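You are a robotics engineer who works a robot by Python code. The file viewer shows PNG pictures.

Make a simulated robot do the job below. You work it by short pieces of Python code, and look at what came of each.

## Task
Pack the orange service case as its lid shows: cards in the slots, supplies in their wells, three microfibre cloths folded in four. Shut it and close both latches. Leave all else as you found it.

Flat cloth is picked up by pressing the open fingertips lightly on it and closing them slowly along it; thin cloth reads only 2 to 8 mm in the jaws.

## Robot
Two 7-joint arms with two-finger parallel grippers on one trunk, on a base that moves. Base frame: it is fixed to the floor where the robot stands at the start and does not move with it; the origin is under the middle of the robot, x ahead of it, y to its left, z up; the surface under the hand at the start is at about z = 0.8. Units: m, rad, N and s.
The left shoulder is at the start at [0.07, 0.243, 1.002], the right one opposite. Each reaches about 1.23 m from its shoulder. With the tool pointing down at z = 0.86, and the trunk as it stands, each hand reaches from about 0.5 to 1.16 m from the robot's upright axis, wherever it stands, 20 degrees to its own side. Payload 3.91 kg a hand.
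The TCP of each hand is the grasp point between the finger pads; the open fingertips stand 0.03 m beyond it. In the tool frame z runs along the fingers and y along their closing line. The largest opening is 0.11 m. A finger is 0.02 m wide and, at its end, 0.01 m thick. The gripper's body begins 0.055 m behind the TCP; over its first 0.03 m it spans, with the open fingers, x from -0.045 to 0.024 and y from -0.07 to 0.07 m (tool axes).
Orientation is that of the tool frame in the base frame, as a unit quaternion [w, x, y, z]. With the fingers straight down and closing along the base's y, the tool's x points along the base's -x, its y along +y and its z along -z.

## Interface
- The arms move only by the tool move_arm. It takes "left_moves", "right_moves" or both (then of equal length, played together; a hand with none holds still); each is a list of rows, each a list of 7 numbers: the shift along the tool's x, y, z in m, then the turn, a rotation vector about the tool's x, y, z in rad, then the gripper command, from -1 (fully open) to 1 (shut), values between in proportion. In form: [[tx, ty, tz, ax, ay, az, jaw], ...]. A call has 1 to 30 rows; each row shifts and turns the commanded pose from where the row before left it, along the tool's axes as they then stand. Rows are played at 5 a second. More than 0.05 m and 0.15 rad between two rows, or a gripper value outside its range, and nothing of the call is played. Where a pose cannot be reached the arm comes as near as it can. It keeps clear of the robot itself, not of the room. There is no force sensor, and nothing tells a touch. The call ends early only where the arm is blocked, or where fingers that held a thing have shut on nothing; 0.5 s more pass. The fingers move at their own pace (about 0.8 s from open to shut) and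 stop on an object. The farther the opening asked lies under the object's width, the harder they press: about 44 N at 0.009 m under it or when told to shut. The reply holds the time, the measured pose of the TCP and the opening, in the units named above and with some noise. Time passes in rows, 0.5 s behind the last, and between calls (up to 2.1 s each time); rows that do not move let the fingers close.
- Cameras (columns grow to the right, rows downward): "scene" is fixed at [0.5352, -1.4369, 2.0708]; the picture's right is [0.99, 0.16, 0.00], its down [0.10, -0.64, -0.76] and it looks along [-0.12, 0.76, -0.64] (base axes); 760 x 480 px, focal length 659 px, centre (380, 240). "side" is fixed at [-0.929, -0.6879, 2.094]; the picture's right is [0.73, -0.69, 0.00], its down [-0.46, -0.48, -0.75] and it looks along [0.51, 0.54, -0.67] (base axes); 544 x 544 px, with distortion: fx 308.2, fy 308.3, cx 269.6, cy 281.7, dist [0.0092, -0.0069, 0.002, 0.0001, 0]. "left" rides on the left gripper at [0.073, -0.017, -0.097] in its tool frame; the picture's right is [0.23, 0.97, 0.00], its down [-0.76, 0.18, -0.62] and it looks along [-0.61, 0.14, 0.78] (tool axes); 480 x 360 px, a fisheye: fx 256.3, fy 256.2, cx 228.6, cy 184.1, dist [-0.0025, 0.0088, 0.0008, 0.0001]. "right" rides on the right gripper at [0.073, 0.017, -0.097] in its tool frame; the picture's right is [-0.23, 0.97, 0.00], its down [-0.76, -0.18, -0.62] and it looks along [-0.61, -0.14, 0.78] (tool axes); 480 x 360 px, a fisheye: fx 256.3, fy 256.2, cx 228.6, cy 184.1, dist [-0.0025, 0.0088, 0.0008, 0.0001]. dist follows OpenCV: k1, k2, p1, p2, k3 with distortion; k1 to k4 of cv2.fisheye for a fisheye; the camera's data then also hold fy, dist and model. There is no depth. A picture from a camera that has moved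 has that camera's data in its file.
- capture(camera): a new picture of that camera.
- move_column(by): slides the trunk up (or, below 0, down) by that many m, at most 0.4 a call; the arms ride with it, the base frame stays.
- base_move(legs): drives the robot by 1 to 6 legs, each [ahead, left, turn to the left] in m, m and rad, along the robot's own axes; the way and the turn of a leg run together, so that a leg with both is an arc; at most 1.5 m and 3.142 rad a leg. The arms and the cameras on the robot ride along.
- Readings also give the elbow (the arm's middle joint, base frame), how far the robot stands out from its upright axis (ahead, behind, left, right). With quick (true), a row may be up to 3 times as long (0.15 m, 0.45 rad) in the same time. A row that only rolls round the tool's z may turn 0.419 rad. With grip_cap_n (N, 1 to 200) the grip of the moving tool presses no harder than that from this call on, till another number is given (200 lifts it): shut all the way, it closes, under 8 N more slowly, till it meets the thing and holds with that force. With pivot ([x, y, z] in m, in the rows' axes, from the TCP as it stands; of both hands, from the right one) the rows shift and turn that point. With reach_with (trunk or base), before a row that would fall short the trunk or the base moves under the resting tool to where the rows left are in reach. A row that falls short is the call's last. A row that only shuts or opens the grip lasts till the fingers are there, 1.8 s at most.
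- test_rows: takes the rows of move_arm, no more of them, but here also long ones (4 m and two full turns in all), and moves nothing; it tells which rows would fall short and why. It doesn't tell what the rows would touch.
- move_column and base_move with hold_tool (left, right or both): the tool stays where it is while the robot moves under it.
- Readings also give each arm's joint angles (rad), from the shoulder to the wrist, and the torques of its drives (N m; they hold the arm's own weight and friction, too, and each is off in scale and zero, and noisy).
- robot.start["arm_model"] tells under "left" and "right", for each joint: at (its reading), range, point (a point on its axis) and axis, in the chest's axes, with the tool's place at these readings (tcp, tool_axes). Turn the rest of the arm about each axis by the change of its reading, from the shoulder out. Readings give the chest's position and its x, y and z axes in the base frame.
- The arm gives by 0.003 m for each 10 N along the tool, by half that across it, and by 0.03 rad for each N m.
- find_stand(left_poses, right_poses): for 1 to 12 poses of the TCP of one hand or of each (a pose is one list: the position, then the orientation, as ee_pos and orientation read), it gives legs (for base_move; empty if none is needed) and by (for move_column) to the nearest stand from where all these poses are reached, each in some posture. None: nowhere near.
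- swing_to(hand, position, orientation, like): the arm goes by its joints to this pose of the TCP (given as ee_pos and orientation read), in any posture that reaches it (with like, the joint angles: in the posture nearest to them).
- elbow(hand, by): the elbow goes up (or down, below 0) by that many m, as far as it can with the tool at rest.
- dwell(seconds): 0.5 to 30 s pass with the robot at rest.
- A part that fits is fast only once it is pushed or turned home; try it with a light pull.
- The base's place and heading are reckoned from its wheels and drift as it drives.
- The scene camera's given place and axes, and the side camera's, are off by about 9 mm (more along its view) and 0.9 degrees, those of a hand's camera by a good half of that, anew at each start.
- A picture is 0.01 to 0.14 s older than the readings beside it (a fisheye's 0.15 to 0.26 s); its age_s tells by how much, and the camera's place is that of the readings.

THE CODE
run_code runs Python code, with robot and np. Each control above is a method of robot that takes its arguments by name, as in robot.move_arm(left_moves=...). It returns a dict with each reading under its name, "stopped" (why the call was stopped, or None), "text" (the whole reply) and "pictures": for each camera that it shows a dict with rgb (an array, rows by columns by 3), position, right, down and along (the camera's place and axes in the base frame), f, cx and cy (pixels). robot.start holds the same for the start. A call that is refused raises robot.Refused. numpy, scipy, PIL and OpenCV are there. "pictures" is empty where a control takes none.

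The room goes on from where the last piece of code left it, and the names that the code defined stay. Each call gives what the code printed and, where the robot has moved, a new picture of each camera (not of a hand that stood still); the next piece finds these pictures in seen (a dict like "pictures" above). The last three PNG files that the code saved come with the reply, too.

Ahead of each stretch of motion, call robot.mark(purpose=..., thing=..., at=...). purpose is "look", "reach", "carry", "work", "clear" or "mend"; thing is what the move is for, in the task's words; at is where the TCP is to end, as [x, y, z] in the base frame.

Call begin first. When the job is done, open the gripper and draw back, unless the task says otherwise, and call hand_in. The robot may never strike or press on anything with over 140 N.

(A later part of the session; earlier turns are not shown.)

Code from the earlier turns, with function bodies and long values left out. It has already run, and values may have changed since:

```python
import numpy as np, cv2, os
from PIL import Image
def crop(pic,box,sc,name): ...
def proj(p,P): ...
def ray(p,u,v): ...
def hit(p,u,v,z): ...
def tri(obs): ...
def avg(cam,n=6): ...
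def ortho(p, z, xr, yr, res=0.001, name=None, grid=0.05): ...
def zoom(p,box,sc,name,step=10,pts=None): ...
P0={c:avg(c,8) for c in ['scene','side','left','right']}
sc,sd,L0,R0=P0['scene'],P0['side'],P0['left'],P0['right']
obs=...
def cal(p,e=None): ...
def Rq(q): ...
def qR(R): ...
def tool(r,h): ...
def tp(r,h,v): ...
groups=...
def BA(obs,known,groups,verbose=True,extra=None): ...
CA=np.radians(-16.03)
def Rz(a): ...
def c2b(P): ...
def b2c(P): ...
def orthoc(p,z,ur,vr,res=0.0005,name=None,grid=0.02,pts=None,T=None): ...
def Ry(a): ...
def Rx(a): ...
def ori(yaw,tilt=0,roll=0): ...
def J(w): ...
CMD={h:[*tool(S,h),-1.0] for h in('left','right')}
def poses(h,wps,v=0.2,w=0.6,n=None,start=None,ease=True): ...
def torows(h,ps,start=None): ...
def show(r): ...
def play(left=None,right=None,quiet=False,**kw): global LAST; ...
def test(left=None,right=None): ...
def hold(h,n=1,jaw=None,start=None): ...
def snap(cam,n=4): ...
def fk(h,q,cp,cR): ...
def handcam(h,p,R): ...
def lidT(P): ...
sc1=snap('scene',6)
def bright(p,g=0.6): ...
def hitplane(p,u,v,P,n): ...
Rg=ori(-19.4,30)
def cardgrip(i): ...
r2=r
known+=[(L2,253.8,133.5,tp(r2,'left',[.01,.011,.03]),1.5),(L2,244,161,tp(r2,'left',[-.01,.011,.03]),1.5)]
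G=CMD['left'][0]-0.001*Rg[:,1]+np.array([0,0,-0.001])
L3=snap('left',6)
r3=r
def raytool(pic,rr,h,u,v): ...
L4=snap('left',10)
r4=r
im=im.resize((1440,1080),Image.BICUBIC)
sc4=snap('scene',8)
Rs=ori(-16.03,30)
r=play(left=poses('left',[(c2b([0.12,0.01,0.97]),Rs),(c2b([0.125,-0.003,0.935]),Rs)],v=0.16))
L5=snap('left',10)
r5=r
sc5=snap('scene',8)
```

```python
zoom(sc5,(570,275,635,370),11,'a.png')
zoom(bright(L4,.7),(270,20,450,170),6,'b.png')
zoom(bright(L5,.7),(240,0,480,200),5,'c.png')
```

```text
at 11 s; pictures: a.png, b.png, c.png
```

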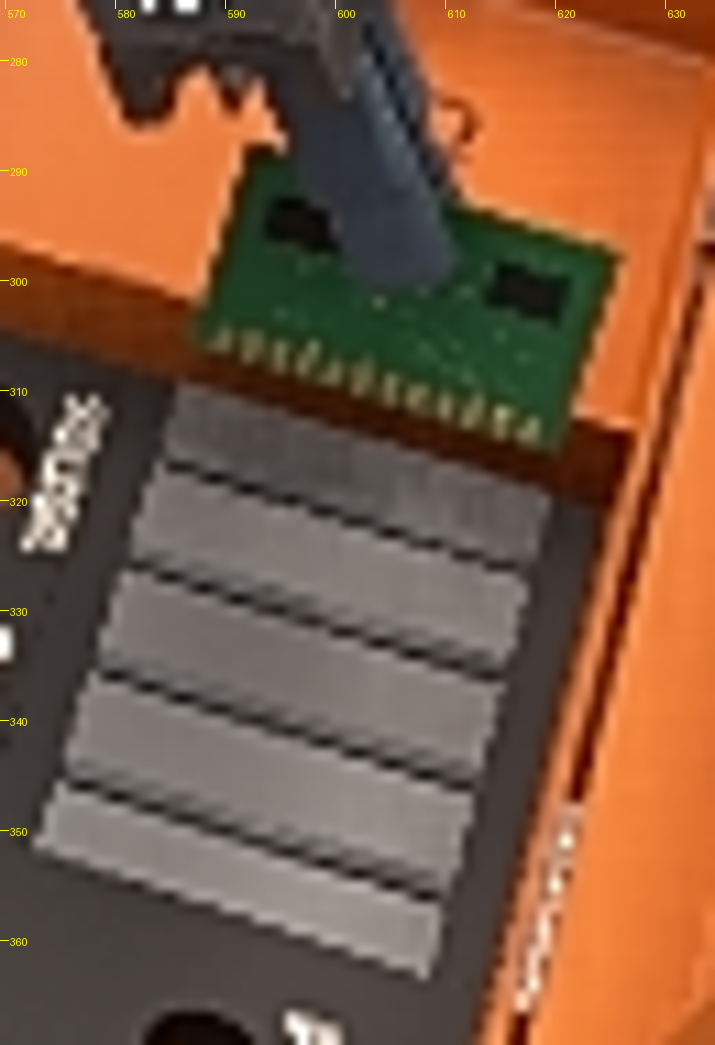

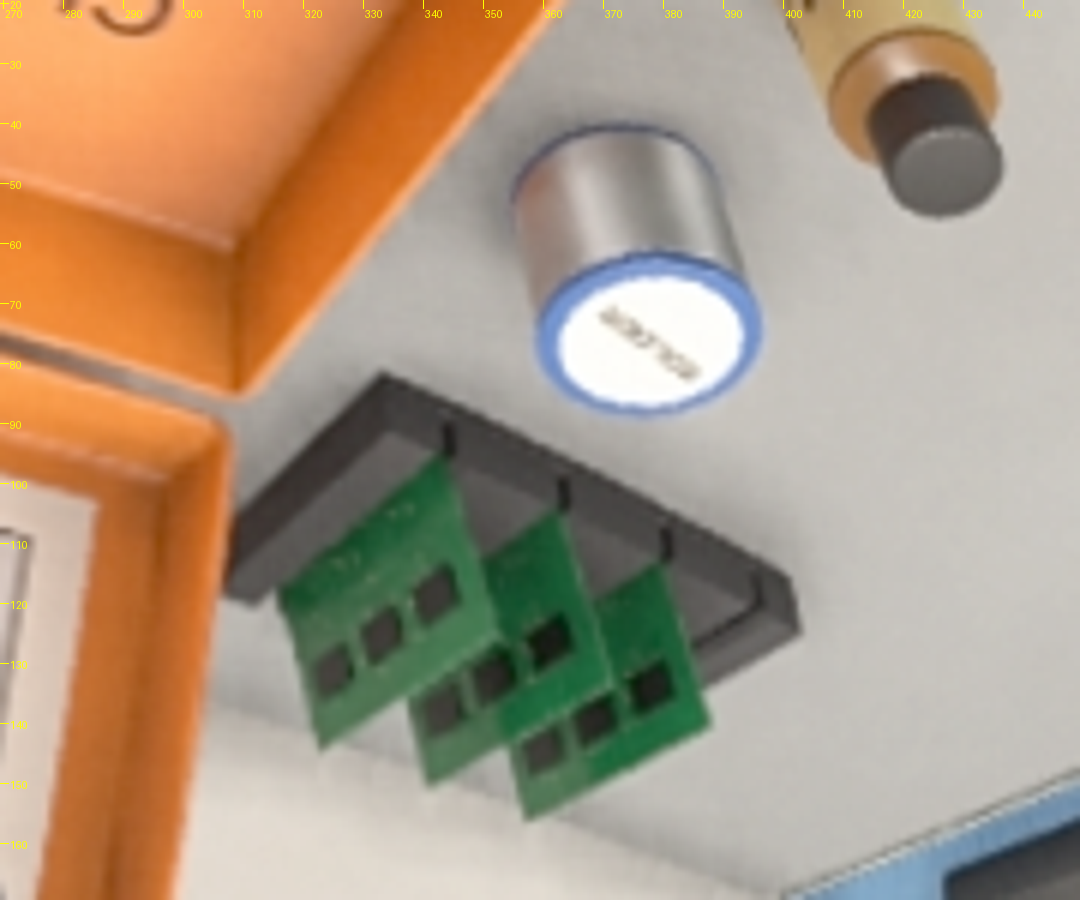

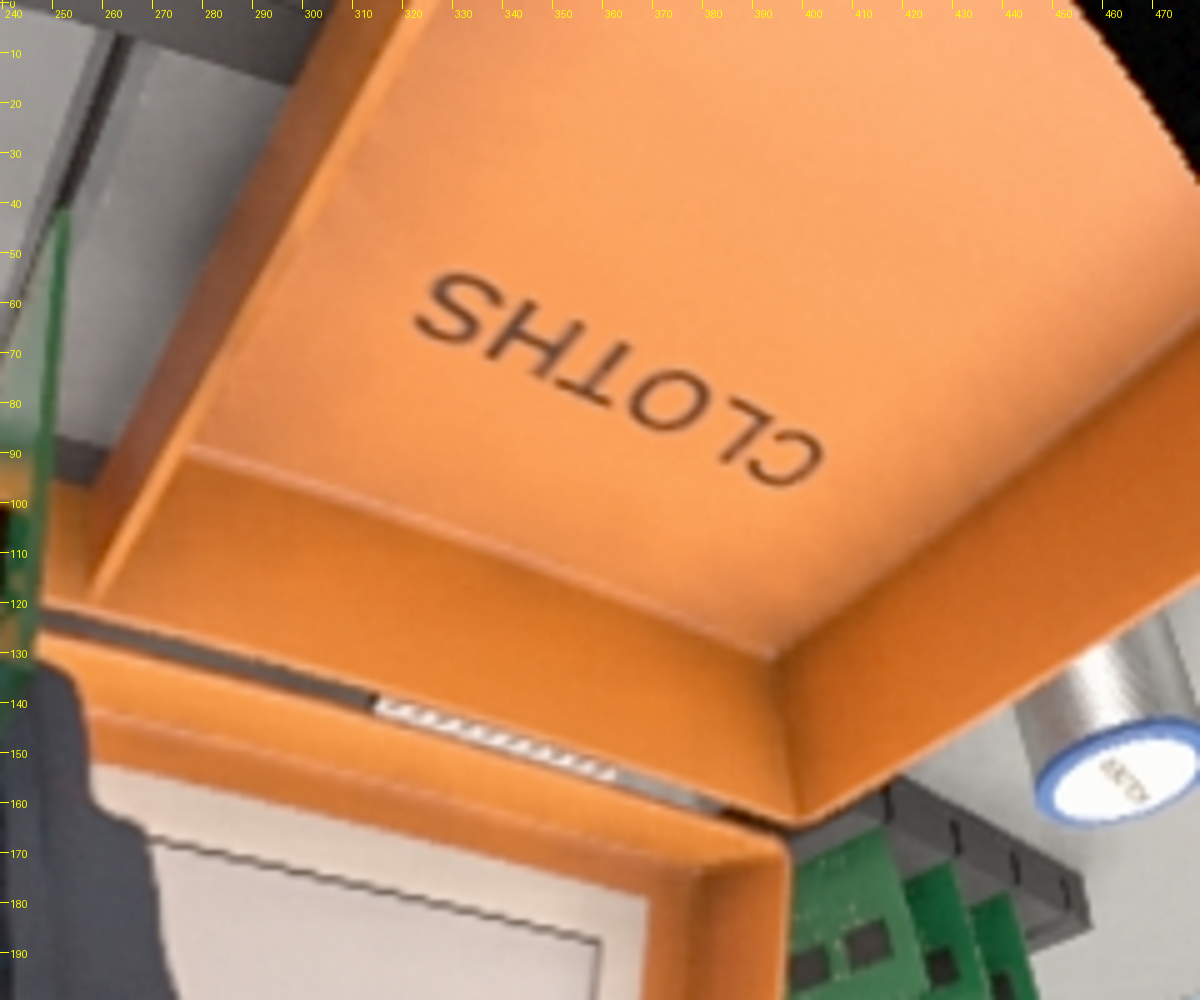

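```python
obs['solder_top'].append((L4,377.6,75.1)); obs['flux_top'].append((L4,426.8,48))
obs['rackFRbot'].append((L4,333.5,81.2)); obs['rackFLbot']+=[(L4,401.3,116),(L5,455.7,174.3)]
obs['c1f'].append((L4,322.7,144.5));obs['c2f'].append((L4,341,150.5));obs['c3f'].append((L4,357.3,156.3));obs['c3n'].append((L4,388,140))
obs.update({'blkBR':[(L5,105.7,60.6),(L4,71,21),(sc5,608.4,363.4)],
's4f':[(L5,128.6,63.2),(L4,86,21.6)],'s3f':[(L5,163.6,68.2),(L4,108.5,22.4)],'s2f':[(L5,200.2,75.3),(L4,132.5,24.2)],
's1n':[(L5,264.5,7.3),(sc5,584.3,317.3)],
'hNT':[(L5,245.2,131.5),(sc5,592,287.6)],'hNB':[(L5,252,41),(sc5,587,305.7)],
'floorBL':[(L5,394,130.8),(L4,308.3,60.3),(L0,152,162),(sc,633.8,280)],
})
groups['blk']=['blkBR','s4f','s3f','s2f','s1n']
known+=[(sc5,606.8,300.2,tp(r5,'left',[0,-.009,.03]),1.0),(sc4,604.8,238.8,tp(r4,'left',[0,-.009,.03]),1.0)]
Pt=BA(obs,known,groups)
for k in ['blkBR','s4f','s3f','s2f','s1n','hNT','hNB','floorBL','caseFLtop','caseBLtop','caseFRtop']: print(k,b2c(Pt[k]))
zb=Pt['blkBR'][2]
print('s1f',b2c(hit(cal(L4),158,26.8,zb)),'blkFR',b2c(hit(cal(sc5),572.4,351.5,zb)))
nn=Rz(CA)[:,1]
for uv in [(592,287.6),(587,305.7),(626,297.7),(620.3,315.6)]: print(b2c(hitplane(sc5,*uv,Pt['hNB'],nn)))
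orthoc(L5,zb,(0.08,0.21),(-0.19,0.05),0.0002,'a.png',grid=0.01)
```

```text
solder_top [0.975  0.0074 0.8422] [('scene', -0.0, 0.7), ('left', -0.3, 0.1), ('side', 0.4, 0.9), ('left', 1.2, 0.0)]
flux_top [0.8933 0.027  0.8682] [('scene', 0.5, 0.1), ('left', -0.4, 0.3), ('side', 0.2, -0.1), ('left', 1.0, -0.5)]
paste_top [ 0.6479 -0.4634  0.8468] [('scene', -0.3, 0.3), ('right', 0.2, 0.1), ('side', 0.2, 0.2)]
caseFLtop [ 0.8205 -0.0205  0.8492] [('scene', -0.5, 0.1), ('left', -0.0, 0.1), ('side', 0.1, -0.5)]
caseBLtop [ 1.0086 -0.0748  0.8492] [('scene', -0.2, -0.0), ('left', -0.0, 0.1)]
blueFR [ 0.6923 -0.1737  0.8013] [('scene', 0.1, -0.0), ('right', 0.0, -0.0), ('side', 0.1, 0.2)]
blueFL [0.7898 0.055  0.8013] [('scene', 0.1, 0.2), ('left', 0.0, -0.0), ('side', -0.3, 0.1)]
yelFR [0.8137 0.1234 0.8012] [('scene', -0.2, -0.4), ('left', -0.1, 0.0), ('side', 0.1, -0.3)]
yelFL [0.8913 0.3595 0.8013] [('scene', 0.0, -0.2), ('left', 0.0, -0.0), ('side', 0.3, 0.3)]
pinkFL [ 0.6789 -0.2243  0.8014] [('scene', 0.3, 0.2), ('right', 0.0, -0.2), ('side', -0.1, 0.1)]
pinkFR [ 0.5978 -0.4604  0.8013] [('right', -0.2, -0.2), ('side', -0.1, -0.1), ('scene', 0.7, -0.3)]
caseFRbot [ 0.7059 -0.4193  0.8014] [('scene', 0.0, -0.1), ('right', -0.0, 0.1), ('side', -0.3, 0.4)]
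caseFRtop [ 0.7054 -0.4197  0.8493] [('scene', -0.2, 0.9), ('right', 0.2, 0.1)]
lidL [ 1.0647 -0.0885  1.04  ] [('scene', 0.1, 0.2), ('side', -0.6, 0.3)]
lidR [ 0.9553 -0.4875  1.0398] [('scene', -0.1, -0.0), ('side', 0.4, -0.9)]
rackFRbot [ 1.0438 -0.0405  0.8011] [('left', 2.2, 1.2), ('left', 0.4, 0.5), ('left', -0.6, -0.2), ('left', -4.6, -2.0)]
rackFLbot [1.097  0.1096 0.8014] [('left', 2.2, 1.9), ('left', 0.1, 0.3), ('left', -0.0, -0.4), ('left', -1.8, -2.5), ('left', -0.4, 0.2)]
rackFRtop [ 1.0445 -0.0438  0.8196] [('left', 0.3, 0.4), ('left', -1.1, 0.5), ('left', 0.2, -0.5)]
c1n [ 1.0607 -0.0109  0.8662] [('left', 0.5, 0.7), ('left', -0.5, -0.1)]
c1f [ 1.1329 -0.0338  0.8672] [('left', 2.4, -0.3), ('left', -0.3, 0.3), ('left', -1.0, -0.5)]
c2n [1.0735 0.0275 0.8667] [('left', 0.3, 0.7), ('left', -0.3, -0.2)]
c2f [1.1461 0.0025 0.8674] [('left', 1.1, -0.2), ('left', -0.2, 0.1), ('left', -1.4, -0.5)]
c3n [1.0862 0.0659 0.8674] [('left', 0.9, 0.5), ('left', -0.2, -0.2), ('left', -1.9, -0.5)]
c3f [1.1592 0.0397 0.8674] [('left', 0.7, -0.1), ('left', -0.1, 0.0), ('left', -1.0, -0.6)]
c4n [1.1    0.1025 0.8669] [('left', 0.0, 0.4), ('left', -0.0, -0.1), ('scene', -0.3, -0.2)]
c4f [1.1735 0.0763 0.8669] [('left', 0.2, 0.0), ('left', -0.2, 0.0)]
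blkBR [ 0.9031 -0.3877  0.8212] [('left', -0.5, 1.1), ('left', 2.1, -0.9), ('scene', -0.6, 0.1)]
s4f [ 0.909  -0.3648  0.8213] [('left', -0.6, 0.5), ('left', 1.6, -1.6)]
s3f [ 0.9185 -0.3325  0.8213] [('left', -0.5, 0.4), ('left', 1.3, -1.4)]
s2f [ 0.9286 -0.3003  0.8213] [('left', -0.5, 0.3), ('left', 1.2, -1.0)]
s1n [ 0.8596 -0.2445  0.821 ] [('left', -0.1, 0.2), ('scene', -0.5, -1.0)]
hNT [ 0.8584 -0.2489  0.9273] [('left', -0.0, -0.0), ('scene', 0.1, -0.1)]
hNB [ 0.8582 -0.2502  0.8652] [('left', 0.0, 0.0), ('scene', -0.1, 0.1)]
floorBL [ 1.0061 -0.0785  0.8043] [('left', 0.0, 0.7), ('left', 0.1, -0.4), ('left', 0.0, -0.1), ('scene', 0.0, 0.7)]
known left [4.6 0.5]
known left [3.6 1.4]
known left [-0.5 -1. ]
known left [-0.8 -0.4]
known right [-0.  -1.3]
known right [0.6 0.8]
known right [-0.9 -0.3]
known right [-0.4  1.6]
known scene [ 1.  -0.2]
known scene [ 0.3 -0.1]
known side [0.1 0.2]
known side [-0.3 -0.2]
known side [ 0.3 -0. ]
known side [-0.7 -0.6]
known left [ 3.5 -0.1]
known left [-0.4 -1.1]
known left [-0.8  0.3]
known scene [ 0.1 -0.3]
known left [-1.  -1.3]
known left [-0.4 -0.1]
known scene [ 0.3 -0. ]
known scene [ 0.4 -0.4]
{'scene': array([ 0.0031,  0.0045,  0.019 , -0.0177, -0.0028,  0.0101]), 'side': array([-0.0003, -0.0009,  0.0037, -0.0069,  0.0012, -0.0043]), 'left': array([ 0.0001,  0.0027, -0.0005,  0.0012, -0.0036, -0.0071]), 'right': array([-0.0016,  0.0021,  0.0026, -0.001 ,  0.0018, -0.0029])} 74.75220630738227
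blkBR [ 0.1796 -0.1237  0.8212]
s4f [ 0.1789 -0.1001  0.8213]
s3f [ 0.1791 -0.0664  0.8213]
s2f [ 0.1799 -0.0327  0.8213]
s1n [0.0982 0.0018 0.821 ]
hNT [ 0.0983 -0.0026  0.9273]
hNB [ 0.0985 -0.004   0.8652]
floorBL [0.1931 0.2019 0.8043]
caseFLtop [-0.0013  0.2064  0.8492]
caseBLtop [0.1946 0.2062 0.8492]
caseFRtop [-0.0017 -0.2091  0.8493]
s1f [ 0.1817 -0.0003  0.8212] blkFR [ 0.0968 -0.122   0.8212]
[ 0.0982 -0.004   0.9282]
[ 0.0986 -0.004   0.8655]
[ 0.1775 -0.004   0.9273]
[ 0.1783 -0.004   0.8656]
at 11 s; pictures: a.png
```

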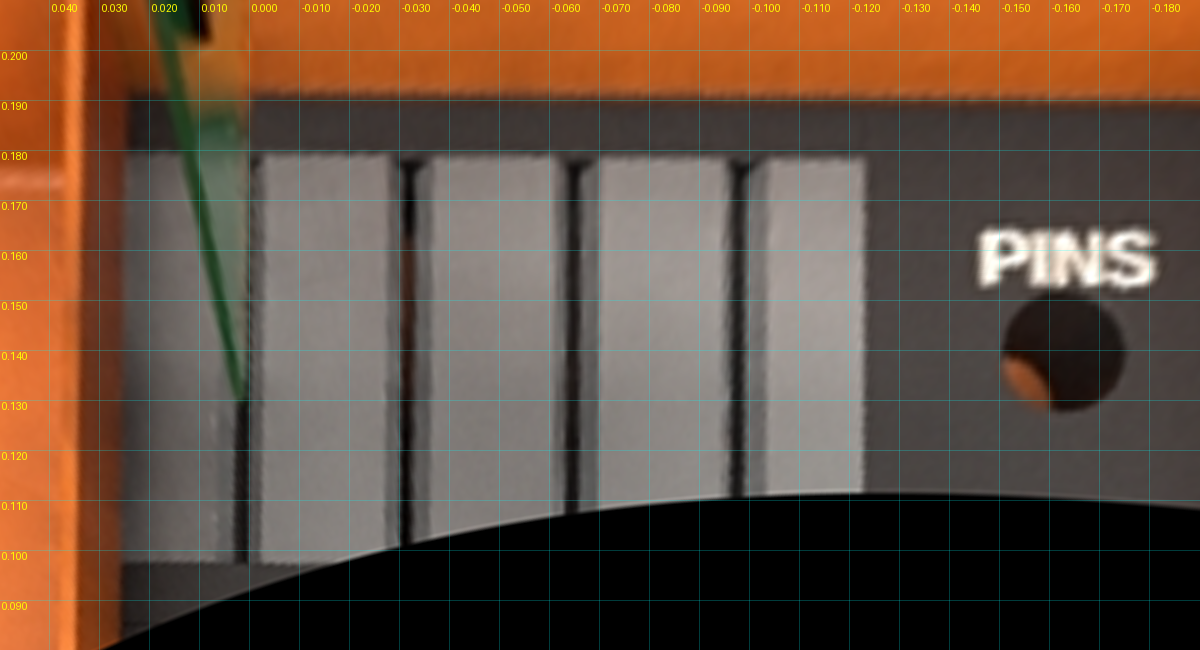

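```python
for k in ['rackFRbot','rackFLbot','c1f','c2f','c3f','c3n']:
    obs[k]=[o for o in obs[k] if o[0] is not L4 and o[0] is not L5]
zoom(bright(L3,.6),(40,0,200,150),7,'a.png')
Pt=BA(obs,known,groups)
for k in ['blkBR','s4f','s3f','s2f','s1n','hNT','hNB','floorBL','caseFLtop','caseBLtop','caseFRtop']: print(k,b2c(Pt[k]))
zb=Pt['blkBR'][2]
print('s1f',b2c(hit(cal(L4),158,26.8,zb)),'blkFR',b2c(hit(cal(sc5),572.4,351.5,zb)))
for uv in [(592,287.6),(587,305.7),(626,297.7),(620.3,315.6)]: print(b2c(hitplane(sc5,*uv,Pt['hNB'],nn)))
print('rack',Pt['rackFRbot'],hit(cal(L4),333.5,81.2,Pt['rackFRbot'][2]),Pt['rackFLbot'],hit(cal(L4),401.3,116,Pt['rackFRbot'][2]),hit(cal(L3),281.5,10.7,Pt['rackFRbot'][2]))
orthoc(L5,zb,(0.08,0.21),(-0.19,0.05),0.0002,'b.png',grid=0.01)
```

```text
solder_top [0.9754 0.0083 0.8427] [('scene', -0.0, 0.4), ('left', -0.3, 0.3), ('side', 0.5, 0.8), ('left', 1.0, -0.1)]
flux_top [0.8938 0.0277 0.8682] [('scene', 0.5, -0.1), ('left', -0.3, 0.3), ('side', 0.3, -0.1), ('left', 0.7, -0.7)]
paste_top [ 0.6484 -0.4634  0.8458] [('scene', -0.3, 0.2), ('right', 0.2, 0.1), ('side', 0.3, 0.2)]
caseFLtop [ 0.821  -0.0198  0.8484] [('scene', -0.5, 0.1), ('left', -0.0, 0.1), ('side', 0.2, -0.5)]
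caseBLtop [ 1.0095 -0.0739  0.8484] [('scene', -0.2, 0.0), ('left', -0.0, 0.1)]
blueFR [ 0.6932 -0.1717  0.7989] [('scene', 0.2, -0.1), ('right', -0.0, -0.1), ('side', -0.1, 0.2)]
blueFL [0.7903 0.0566 0.799 ] [('scene', 0.0, 0.4), ('left', 0.1, 0.0), ('side', -0.3, 0.2)]
yelFR [0.8143 0.126  0.7988] [('scene', -0.3, -0.3), ('left', -0.1, 0.1), ('side', 0.0, -0.2)]
yelFL [0.8929 0.3662 0.7989] [('scene', 0.2, -0.7), ('left', -0.2, -0.2), ('side', -0.1, 0.1)]
pinkFL [ 0.6799 -0.2226  0.799 ] [('scene', 0.5, 0.2), ('right', 0.0, -0.2), ('side', -0.3, 0.1)]
pinkFR [ 0.5985 -0.4603  0.7989] [('right', -0.1, -0.2), ('side', -0.1, -0.0), ('scene', 0.8, 0.0)]
caseFRbot [ 0.7064 -0.4191  0.8002] [('scene', -0.0, -0.1), ('right', -0.0, 0.1), ('side', -0.3, 0.4)]
caseFRtop [ 0.7058 -0.4195  0.8485] [('scene', -0.2, 0.8), ('right', 0.2, 0.1)]
lidL [ 1.0655 -0.0872  1.0392] [('scene', 0.1, 0.2), ('side', -0.6, 0.3)]
lidR [ 0.9561 -0.4872  1.039 ] [('scene', -0.1, -0.0), ('side', 0.4, -0.9)]
rackFRbot [ 1.0456 -0.042   0.7986] [('left', 0.5, 0.3), ('left', -0.4, 0.2), ('left', -0.0, -0.2)]
rackFLbot [1.0994 0.1095 0.7987] [('left', 0.8, 0.7), ('left', -0.9, -0.2), ('left', 0.1, 0.0)]
rackFRtop [ 1.0454 -0.0428  0.8194] [('left', 0.2, 0.5), ('left', -0.9, 0.2), ('left', 0.2, -0.4)]
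c1n [ 1.0613 -0.0107  0.8655] [('left', 0.3, 0.2), ('left', -0.3, 0.0)]
c1f [ 1.1361 -0.0371  0.8655] [('left', 0.4, -0.1), ('left', -0.4, 0.5)]
c2n [1.0739 0.0275 0.8661] [('left', -0.1, 0.1), ('left', 0.1, -0.1)]
c2f [1.1487 0.001  0.866 ] [('left', -0.2, -0.3), ('left', 0.1, 0.2)]
c3n [1.0874 0.0651 0.8663] [('left', -0.3, 0.0), ('left', 0.2, -0.1)]
c3f [1.162  0.0387 0.8662] [('left', -0.3, -0.2), ('left', 0.2, 0.0)]
c4n [1.101  0.1022 0.8662] [('left', -0.9, -0.1), ('left', 0.3, 0.0), ('scene', -0.1, 0.2)]
c4f [1.1758 0.0761 0.8661] [('left', -0.5, -0.1), ('left', 0.3, 0.0)]
blkBR [ 0.9044 -0.3874  0.8203] [('left', -0.5, 1.0), ('left', 1.5, -1.3), ('scene', -0.4, 0.1)]
s4f [ 0.9105 -0.3646  0.8204] [('left', -0.5, 0.5), ('left', 1.0, -1.9)]
s3f [ 0.9201 -0.3323  0.8204] [('left', -0.5, 0.5), ('left', 0.8, -1.7)]
s2f [ 0.9303 -0.3     0.8204] [('left', -0.5, 0.4), ('left', 0.8, -1.2)]
s1n [ 0.8606 -0.2444  0.8201] [('left', -0.1, 0.1), ('scene', -0.4, -0.9)]
hNT [ 0.8587 -0.2492  0.927 ] [('left', -0.0, -0.0), ('scene', 0.0, -0.0)]
hNB [ 0.8587 -0.2503  0.8649] [('left', 0.0, 0.0), ('scene', -0.1, 0.1)]
floorBL [ 1.0066 -0.0771  0.8047] [('left', -0.0, 0.4), ('left', 0.1, -0.7), ('left', -0.0, 0.2), ('scene', -0.0, 0.3)]
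known left [4.2 0.5]
known left [3.2 1.5]
known left [-0.5 -1.3]
known left [-0.8 -0.8]
known right [-0.1 -1.3]
known right [0.4 0.9]
known right [-0.9 -0.1]
known right [-0.4  1.8]
known scene [ 0.8 -0.6]
known scene [ 0.2 -0.1]
known side [0.3 0.2]
known side [-0.2 -0.2]
known side [ 0.4 -0.1]
known side [-0.6 -0.7]
known left [ 3.3 -0.1]
known left [-0.3 -1.3]
known left [-0.8  0.1]
known scene [-0.1 -0.2]
known left [-0.9 -1.4]
known left [-0.4 -0.2]
known scene [ 0.1 -0.1]
known scene [ 0.3 -0.5]
{'scene': array([ 0.0023,  0.0056,  0.0179, -0.0175, -0.0024,  0.0088]), 'side': array([-0.0004, -0.0006,  0.0004, -0.007 ,  0.0002, -0.0044]), 'left': array([-0.0008,  0.002 , -0.0002, -0.0034,  0.0019, -0.004 ]), 'right': array([-0.0014,  0.0021,  0.0028, -0.0002,  0.0013, -0.0044])} 41.77354499405221
blkBR [ 0.1807 -0.123   0.8203]
s4f [ 0.1803 -0.0995  0.8204]
s3f [ 0.1806 -0.0657  0.8204]
s2f [ 0.1815 -0.0319  0.8204]
s1n [0.0991 0.0023 0.8201]
hNT [ 0.0986 -0.0028  0.927 ]
hNB [ 0.0989 -0.0039  0.8649]
floorBL [0.1933 0.2034 0.8047]
caseFLtop [-0.001   0.2072  0.8484]
caseBLtop [0.1952 0.2072 0.8484]
caseFRtop [-0.0013 -0.2088  0.8485]
s1f [0.1835 0.001  0.8203] blkFR [ 0.0974 -0.1216  0.8203]
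[ 0.0986 -0.0039  0.9279]
[ 0.0991 -0.0039  0.8652]
[ 0.178  -0.0039  0.9272]
[ 0.1788 -0.0039  0.8654]
rack [ 1.0456 -0.042   0.7986] [ 1.0513 -0.0294  0.7986] [1.0994 0.1095 0.7987] [1.1091 0.1232 0.7986] [1.1056 0.1198 0.7986]
at 11 s; pictures: a.png, b.png
```

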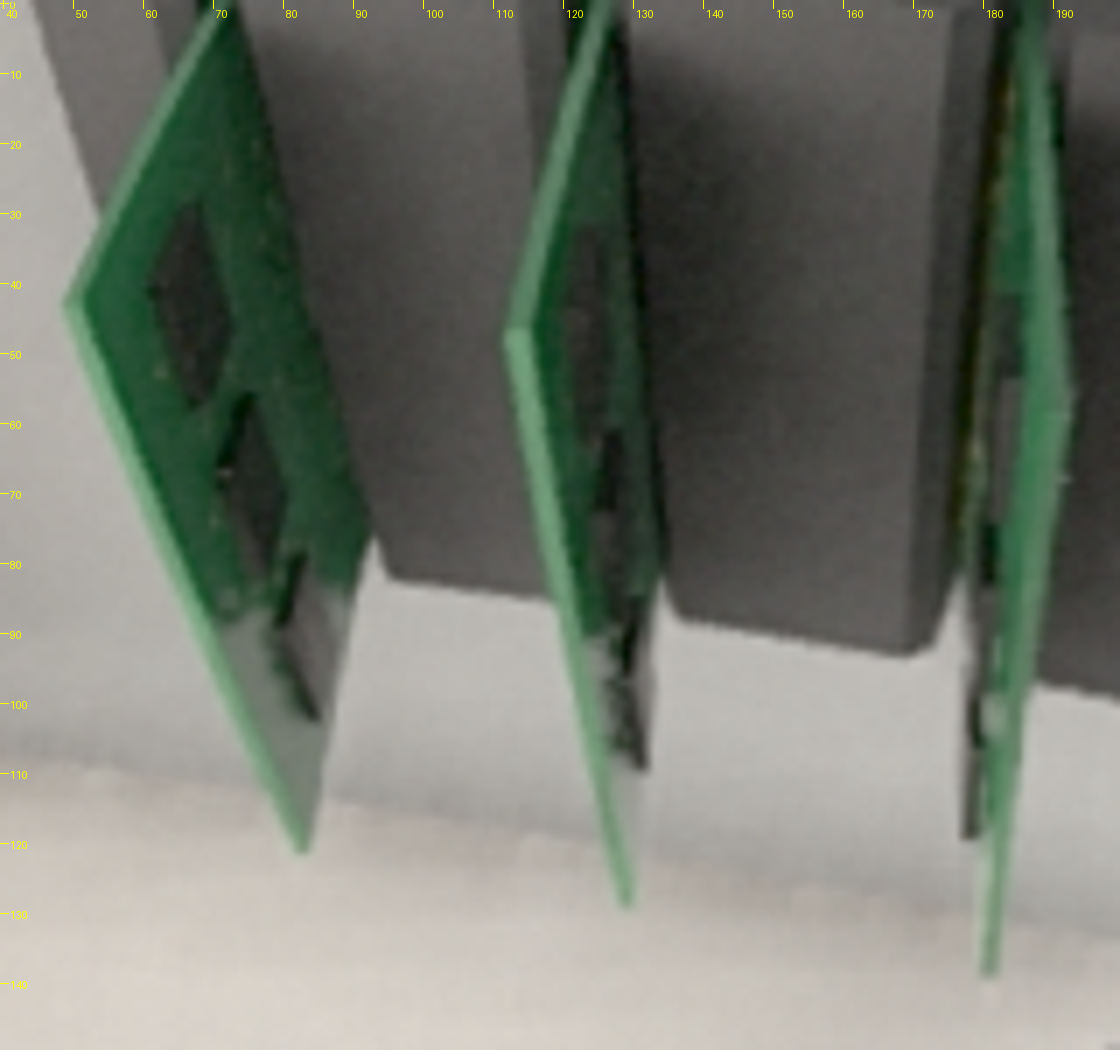

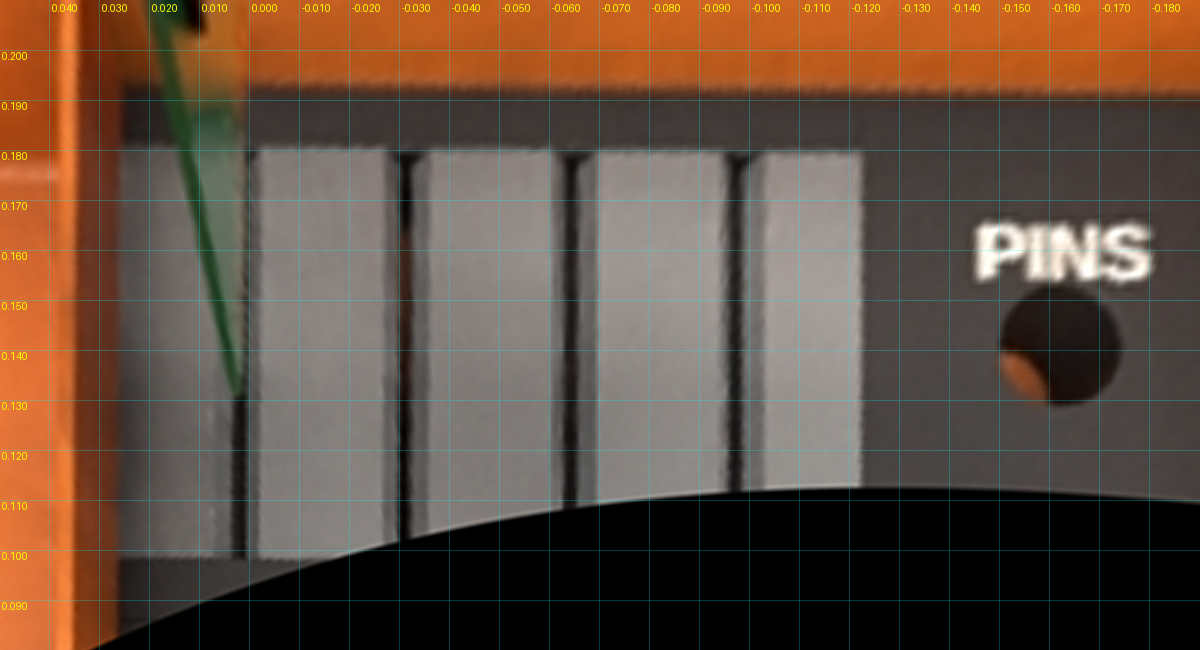

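```python
print(r5['text'])
sd5=snap('side',10)
a=np.hstack([P0['side']['rgb'][215:260,380:430],sd5['rgb'][215:260,380:430]])
b=np.hstack([sc1['rgb'][215:260,640:690],sc5['rgb'][215:260,640:690]])
crop(np.vstack([a,b]),(0,0,100,90),12,'a.png')
print(r2['robot x, y, heading'],r3['robot x, y, heading'],r4['robot x, y, heading'],r5['robot x, y, heading'])
```

```text
time_s: 11.1
left_ee_pos: [0.883, -0.2561, 0.9357]
left_orientation: [0.257, 0.134, 0.956, -0.035]
left_grip_width: 0.0043
left_joint angles: [1.518, 0.042, -1.29, 1.354, 1.009, -1.529, 0.962]
left_joint torques: [55.79, -2.36, 21.58, 3.39, -0.26, 0.28, -0.08]
left_elbow: [0.612, 0.23, 0.985]
right_ee_pos: [0.5709, -0.4705, 0.9426]
right_orientation: [-0.002, 0.002, 1.0, 0.002]
right_grip_width: 0.1102
right_joint angles: [0.885, 1.295, -0.487, 2.161, -1.491, 2.009, -2.353]
right_joint torques: [24.1, 25.19, 13.23, -0.01, -0.23, -0.28, 0.05]
right_elbow: [0.217, -0.758, 0.925]
left joints allow a turn about the tool's z of: [4.014, -2.443]
trunk travel left (down, up): [-0.447, 0.493]
robot x, y, heading: [-0.0049, 0.0035, -0.004]
stands out: [0.91, 0.27, 0.32, 0.86]
chest position: [0.0092, -0.005, 1.0026]
chest axes: [[1.0, 0.0, -0.0091], [0.0001, 1.0, 0.005], [0.0091, -0.005, 0.9999]]
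[-0.0049, 0.0035, -0.004] [-0.0049, 0.0035, -0.004] [-0.0049, 0.0035, -0.004] [-0.0049, 0.0035, -0.004]
at 11 s; pictures: a.png
```

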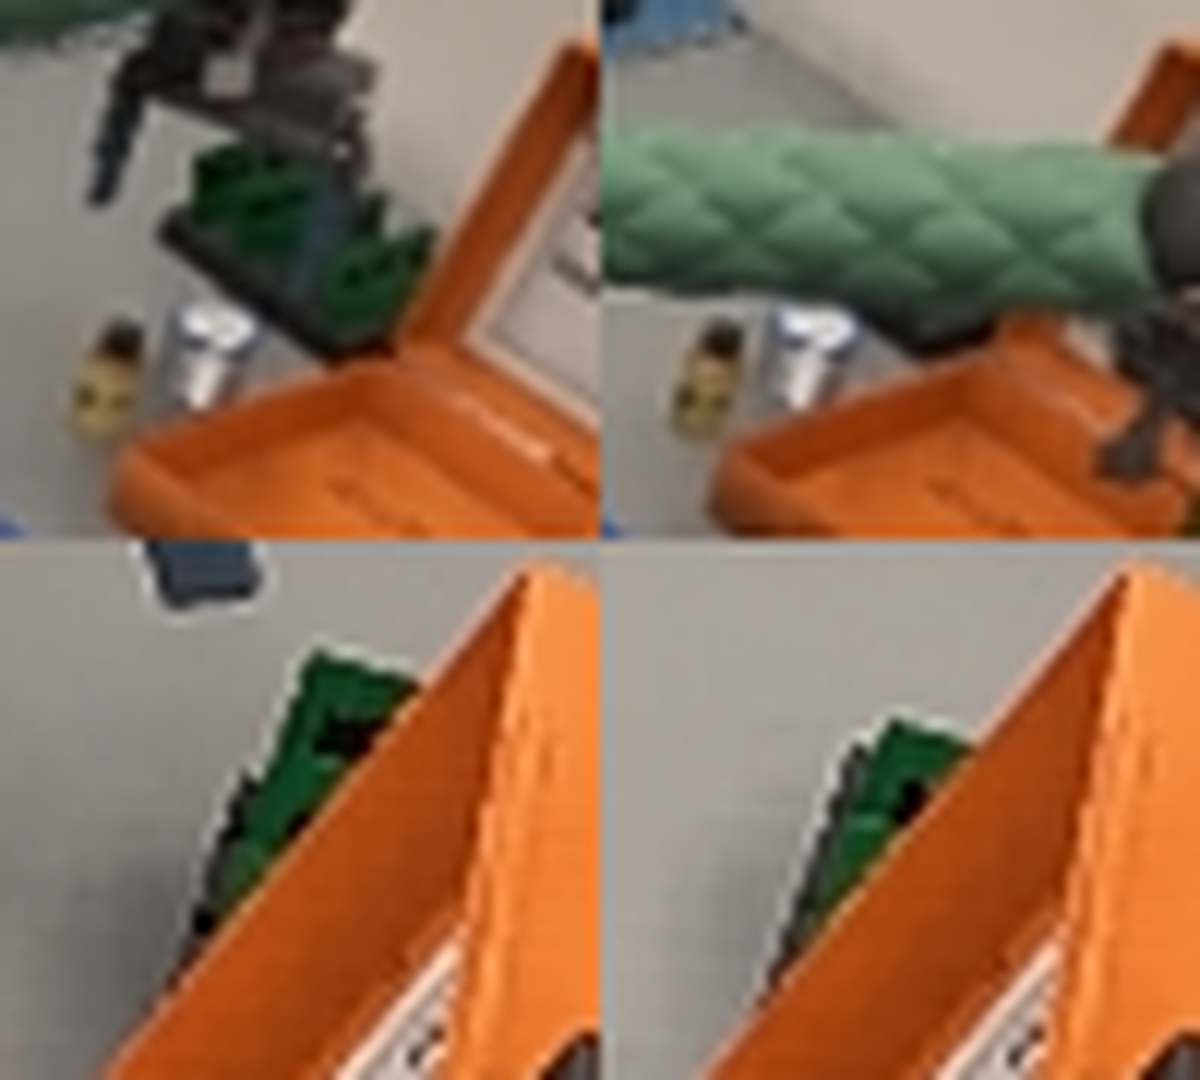

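```python
def cv(d): return Rz(CA)@np.array(d,float)
T=CMD['left'][0]+cv([0.0012,0.0054,-0.040])
r=play(left=poses('left',[(T+[0,0,0.015],),(T,)],v=0.06))
L6=snap('left',8); r6=r; sc6=snap('scene',8)
zoom(bright(L6,.7),(200,0,290,140),8,'a.png')
zoom(sc6,(570,290,635,345),14,'b.png')
```

```text
t=12.2 stopped=None
 left p=[ 0.8855 -0.2508  0.8961] case=[0.1248 0.003  0.8961] err=[-1.2  0.9  1.1] rot=[-0.15 -0.08 -0.03] w=0.0043
 right p=[ 0.571  -0.4706  0.9427] case=[-0.1167 -0.2951  0.9427] err=[-0.1 -0.3  0.4] rot=[-0.11  0.   -0.  ] w=0.1102
at 12 s; pictures: scene, left, side, a.png, b.png
```

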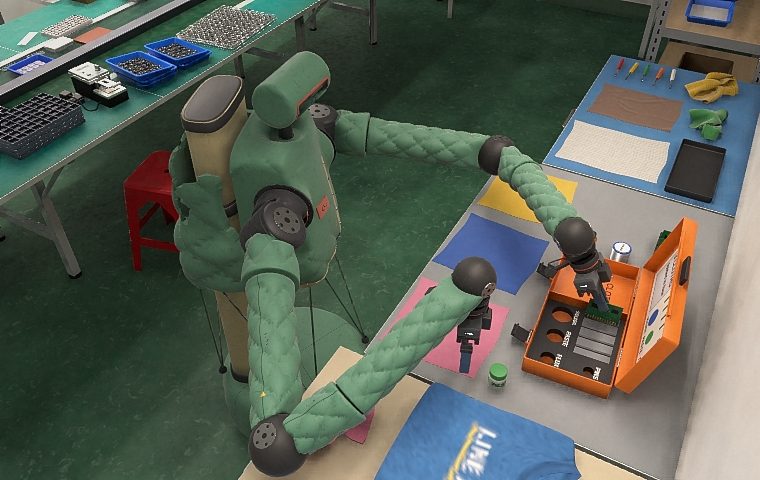

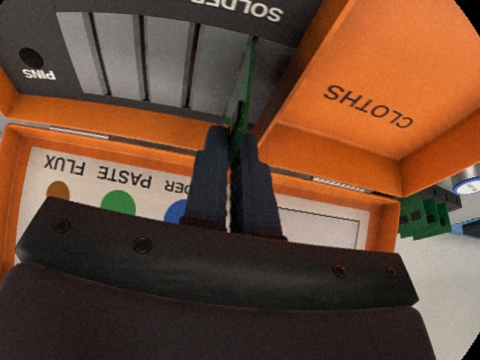

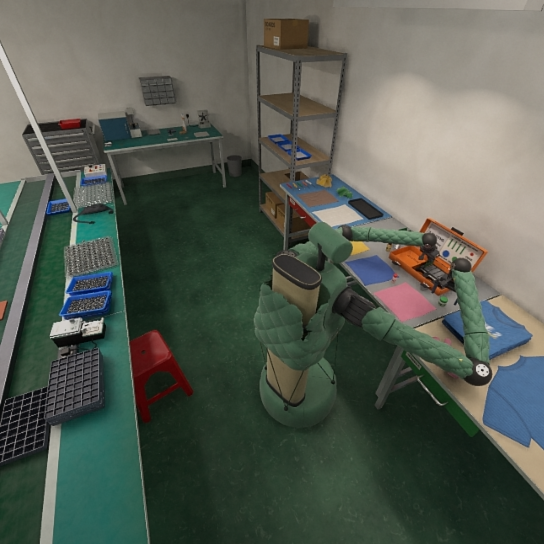

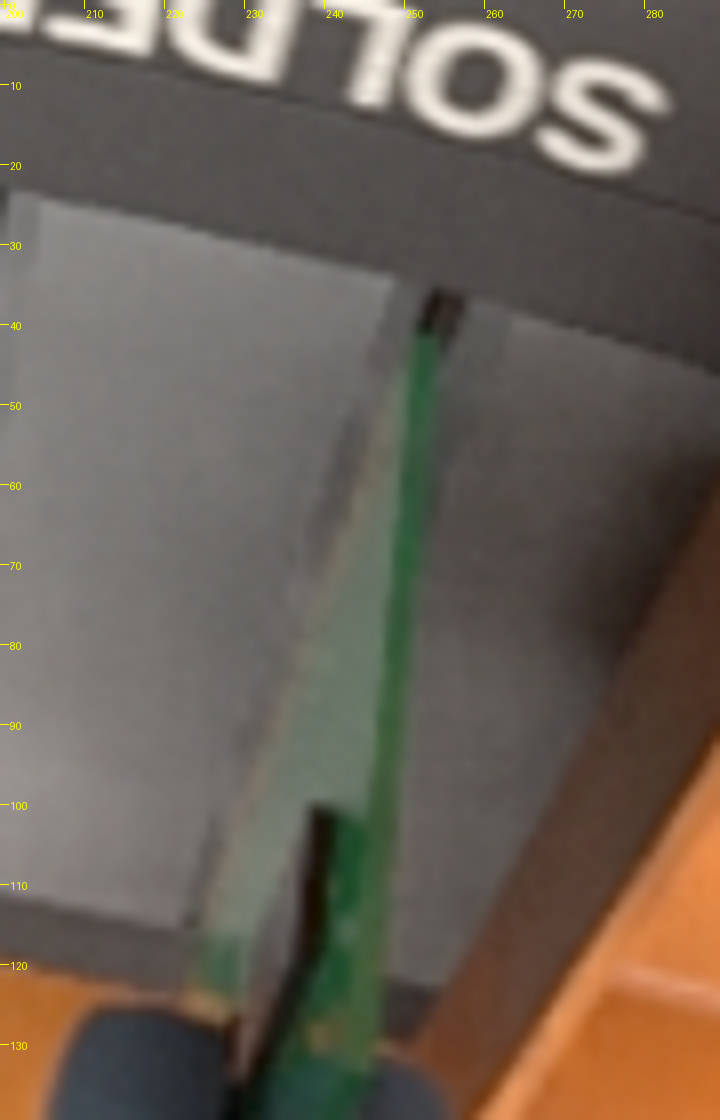

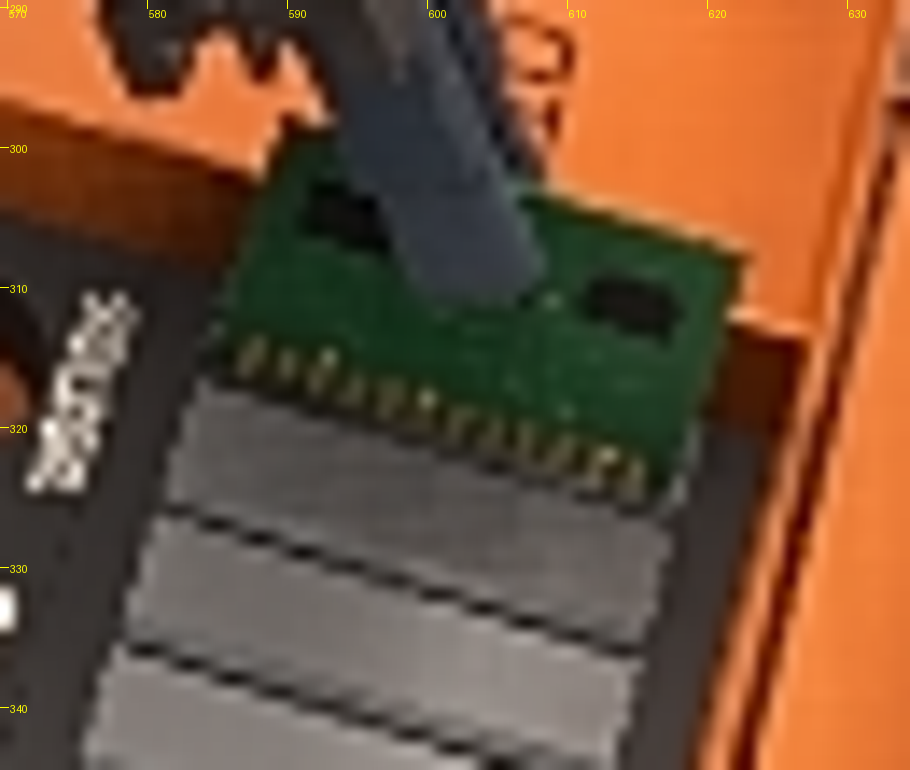

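```python
print(b2c(hit(cal(L6),252.3,41,0.8253)),b2c(hit(cal(L6),255.5,35.7,zb)),b2c(hit(cal(L6),224,116,zb)))
T=CMD['left'][0]+cv([0.0006,0,-0.019])
robot.mark(purpose='carry',thing='card',at=T.tolist())
r=play(left=poses('left',[(T,)],v=0.025))
print(r['left_joint torques'])
L7=snap('left',4); sc7=snap('scene',6)
zoom(bright(L7,.7),(200,0,290,140),8,'a.png')
zoom(sc7,(570,290,635,345),14,'b.png')
```

```text
[0.0995 0.002  0.8253] [0.0988 0.0033 0.8203] [0.182  0.0011 0.8203]
t=14.1 stopped=None
 left p=[ 0.8859 -0.2507  0.8781] case=[0.1252 0.0032 0.8781] err=[-1.3  1.2  2.1] rot=[-0.15 -0.08 -0.03] w=0.0043
 right p=[ 0.571  -0.4706  0.9425] case=[-0.1167 -0.2951  0.9425] err=[-0.1 -0.3  0.2] rot=[-0.11  0.   -0.  ] w=0.1102
[56.83, -3.9, 20.93, 3.84, -0.2, 0.03, -0.08]
at 14 s; pictures: scene, left, side, a.png, b.png
```

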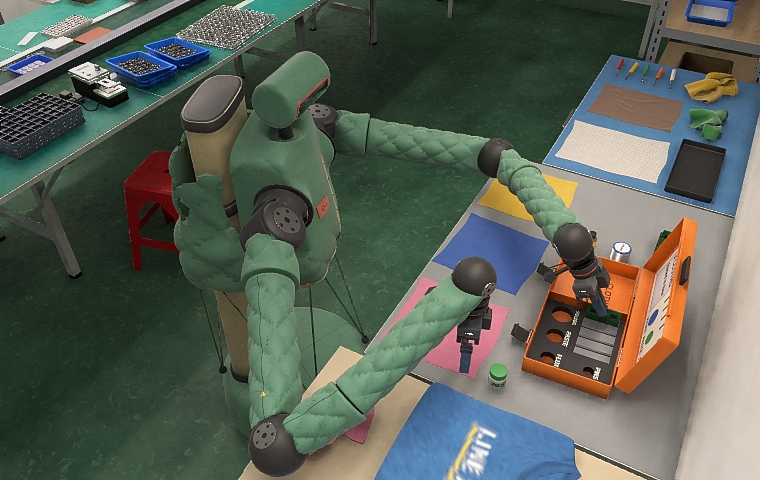

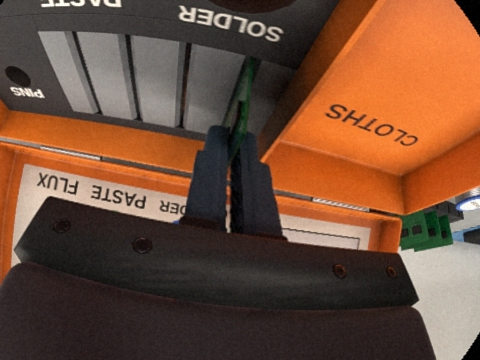

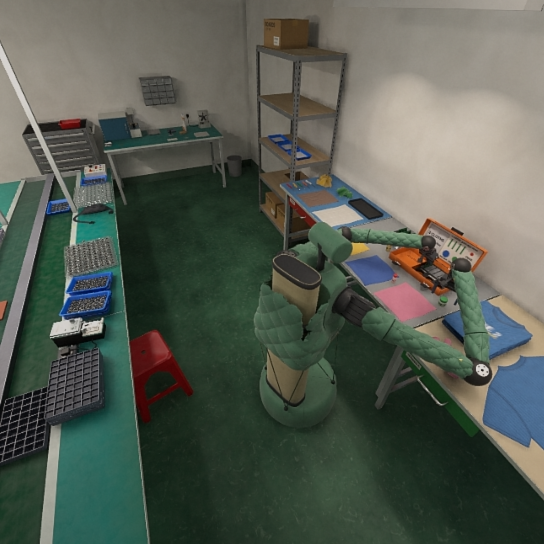

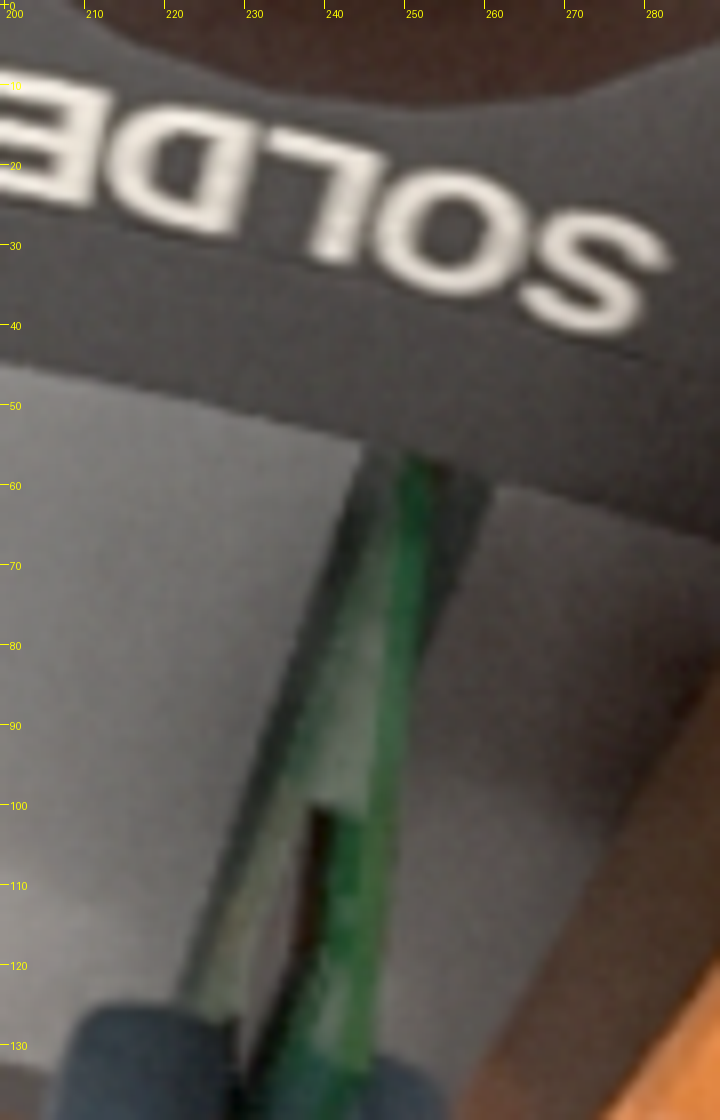

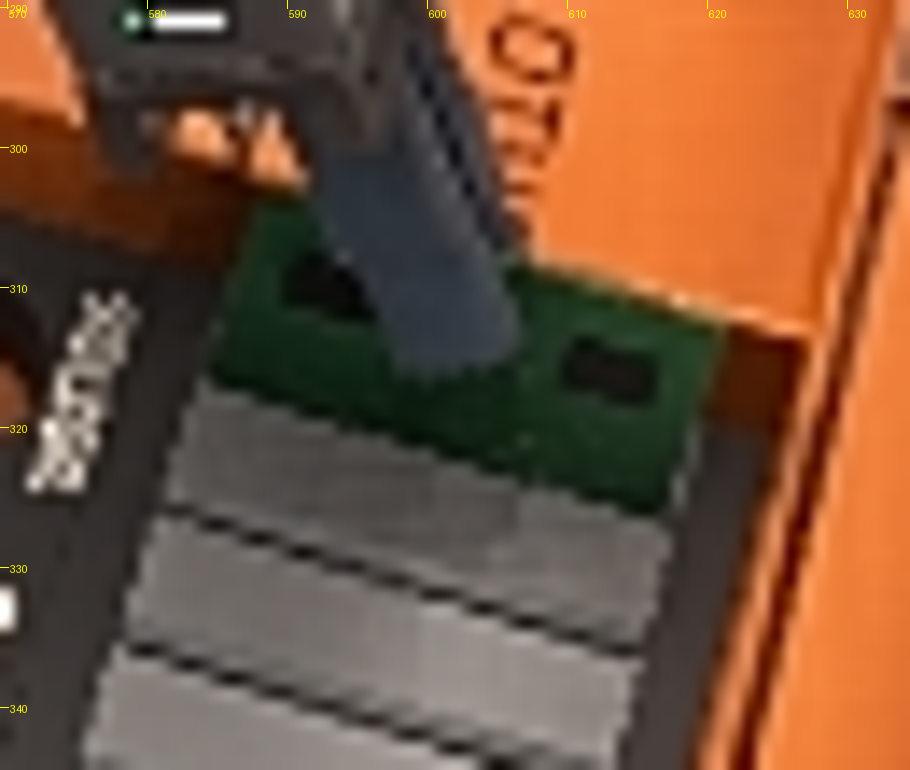

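```python
T=CMD['left'][0]+cv([0.0,0,-0.005])
robot.mark(purpose='work',thing='card',at=T.tolist())
r=play(left=poses('left',[(T,)],v=0.012))
print(r['left_joint torques'])
L8=snap('left',4); sc8=snap('scene',6)
zoom(bright(L8,.7),(200,0,290,140),8,'a.png')
zoom(sc8,(570,290,635,345),14,'b.png')
```

```text
t=14.9 stopped=None
 left p=[ 0.8857 -0.2508  0.874 ] case=[0.125 0.003 0.874] err=[-1.5  1.1  3. ] rot=[-0.15 -0.08 -0.03] w=0.0043
 right p=[ 0.571  -0.4705  0.9425] case=[-0.1168 -0.295   0.9425] err=[-0.1 -0.2  0.2] rot=[-0.11  0.   -0.  ] w=0.1102
[53.75, -4.2, 21.18, 4.07, -0.11, 0.29, -0.16]
at 15 s; pictures: scene, left, side, a.png, b.png
```

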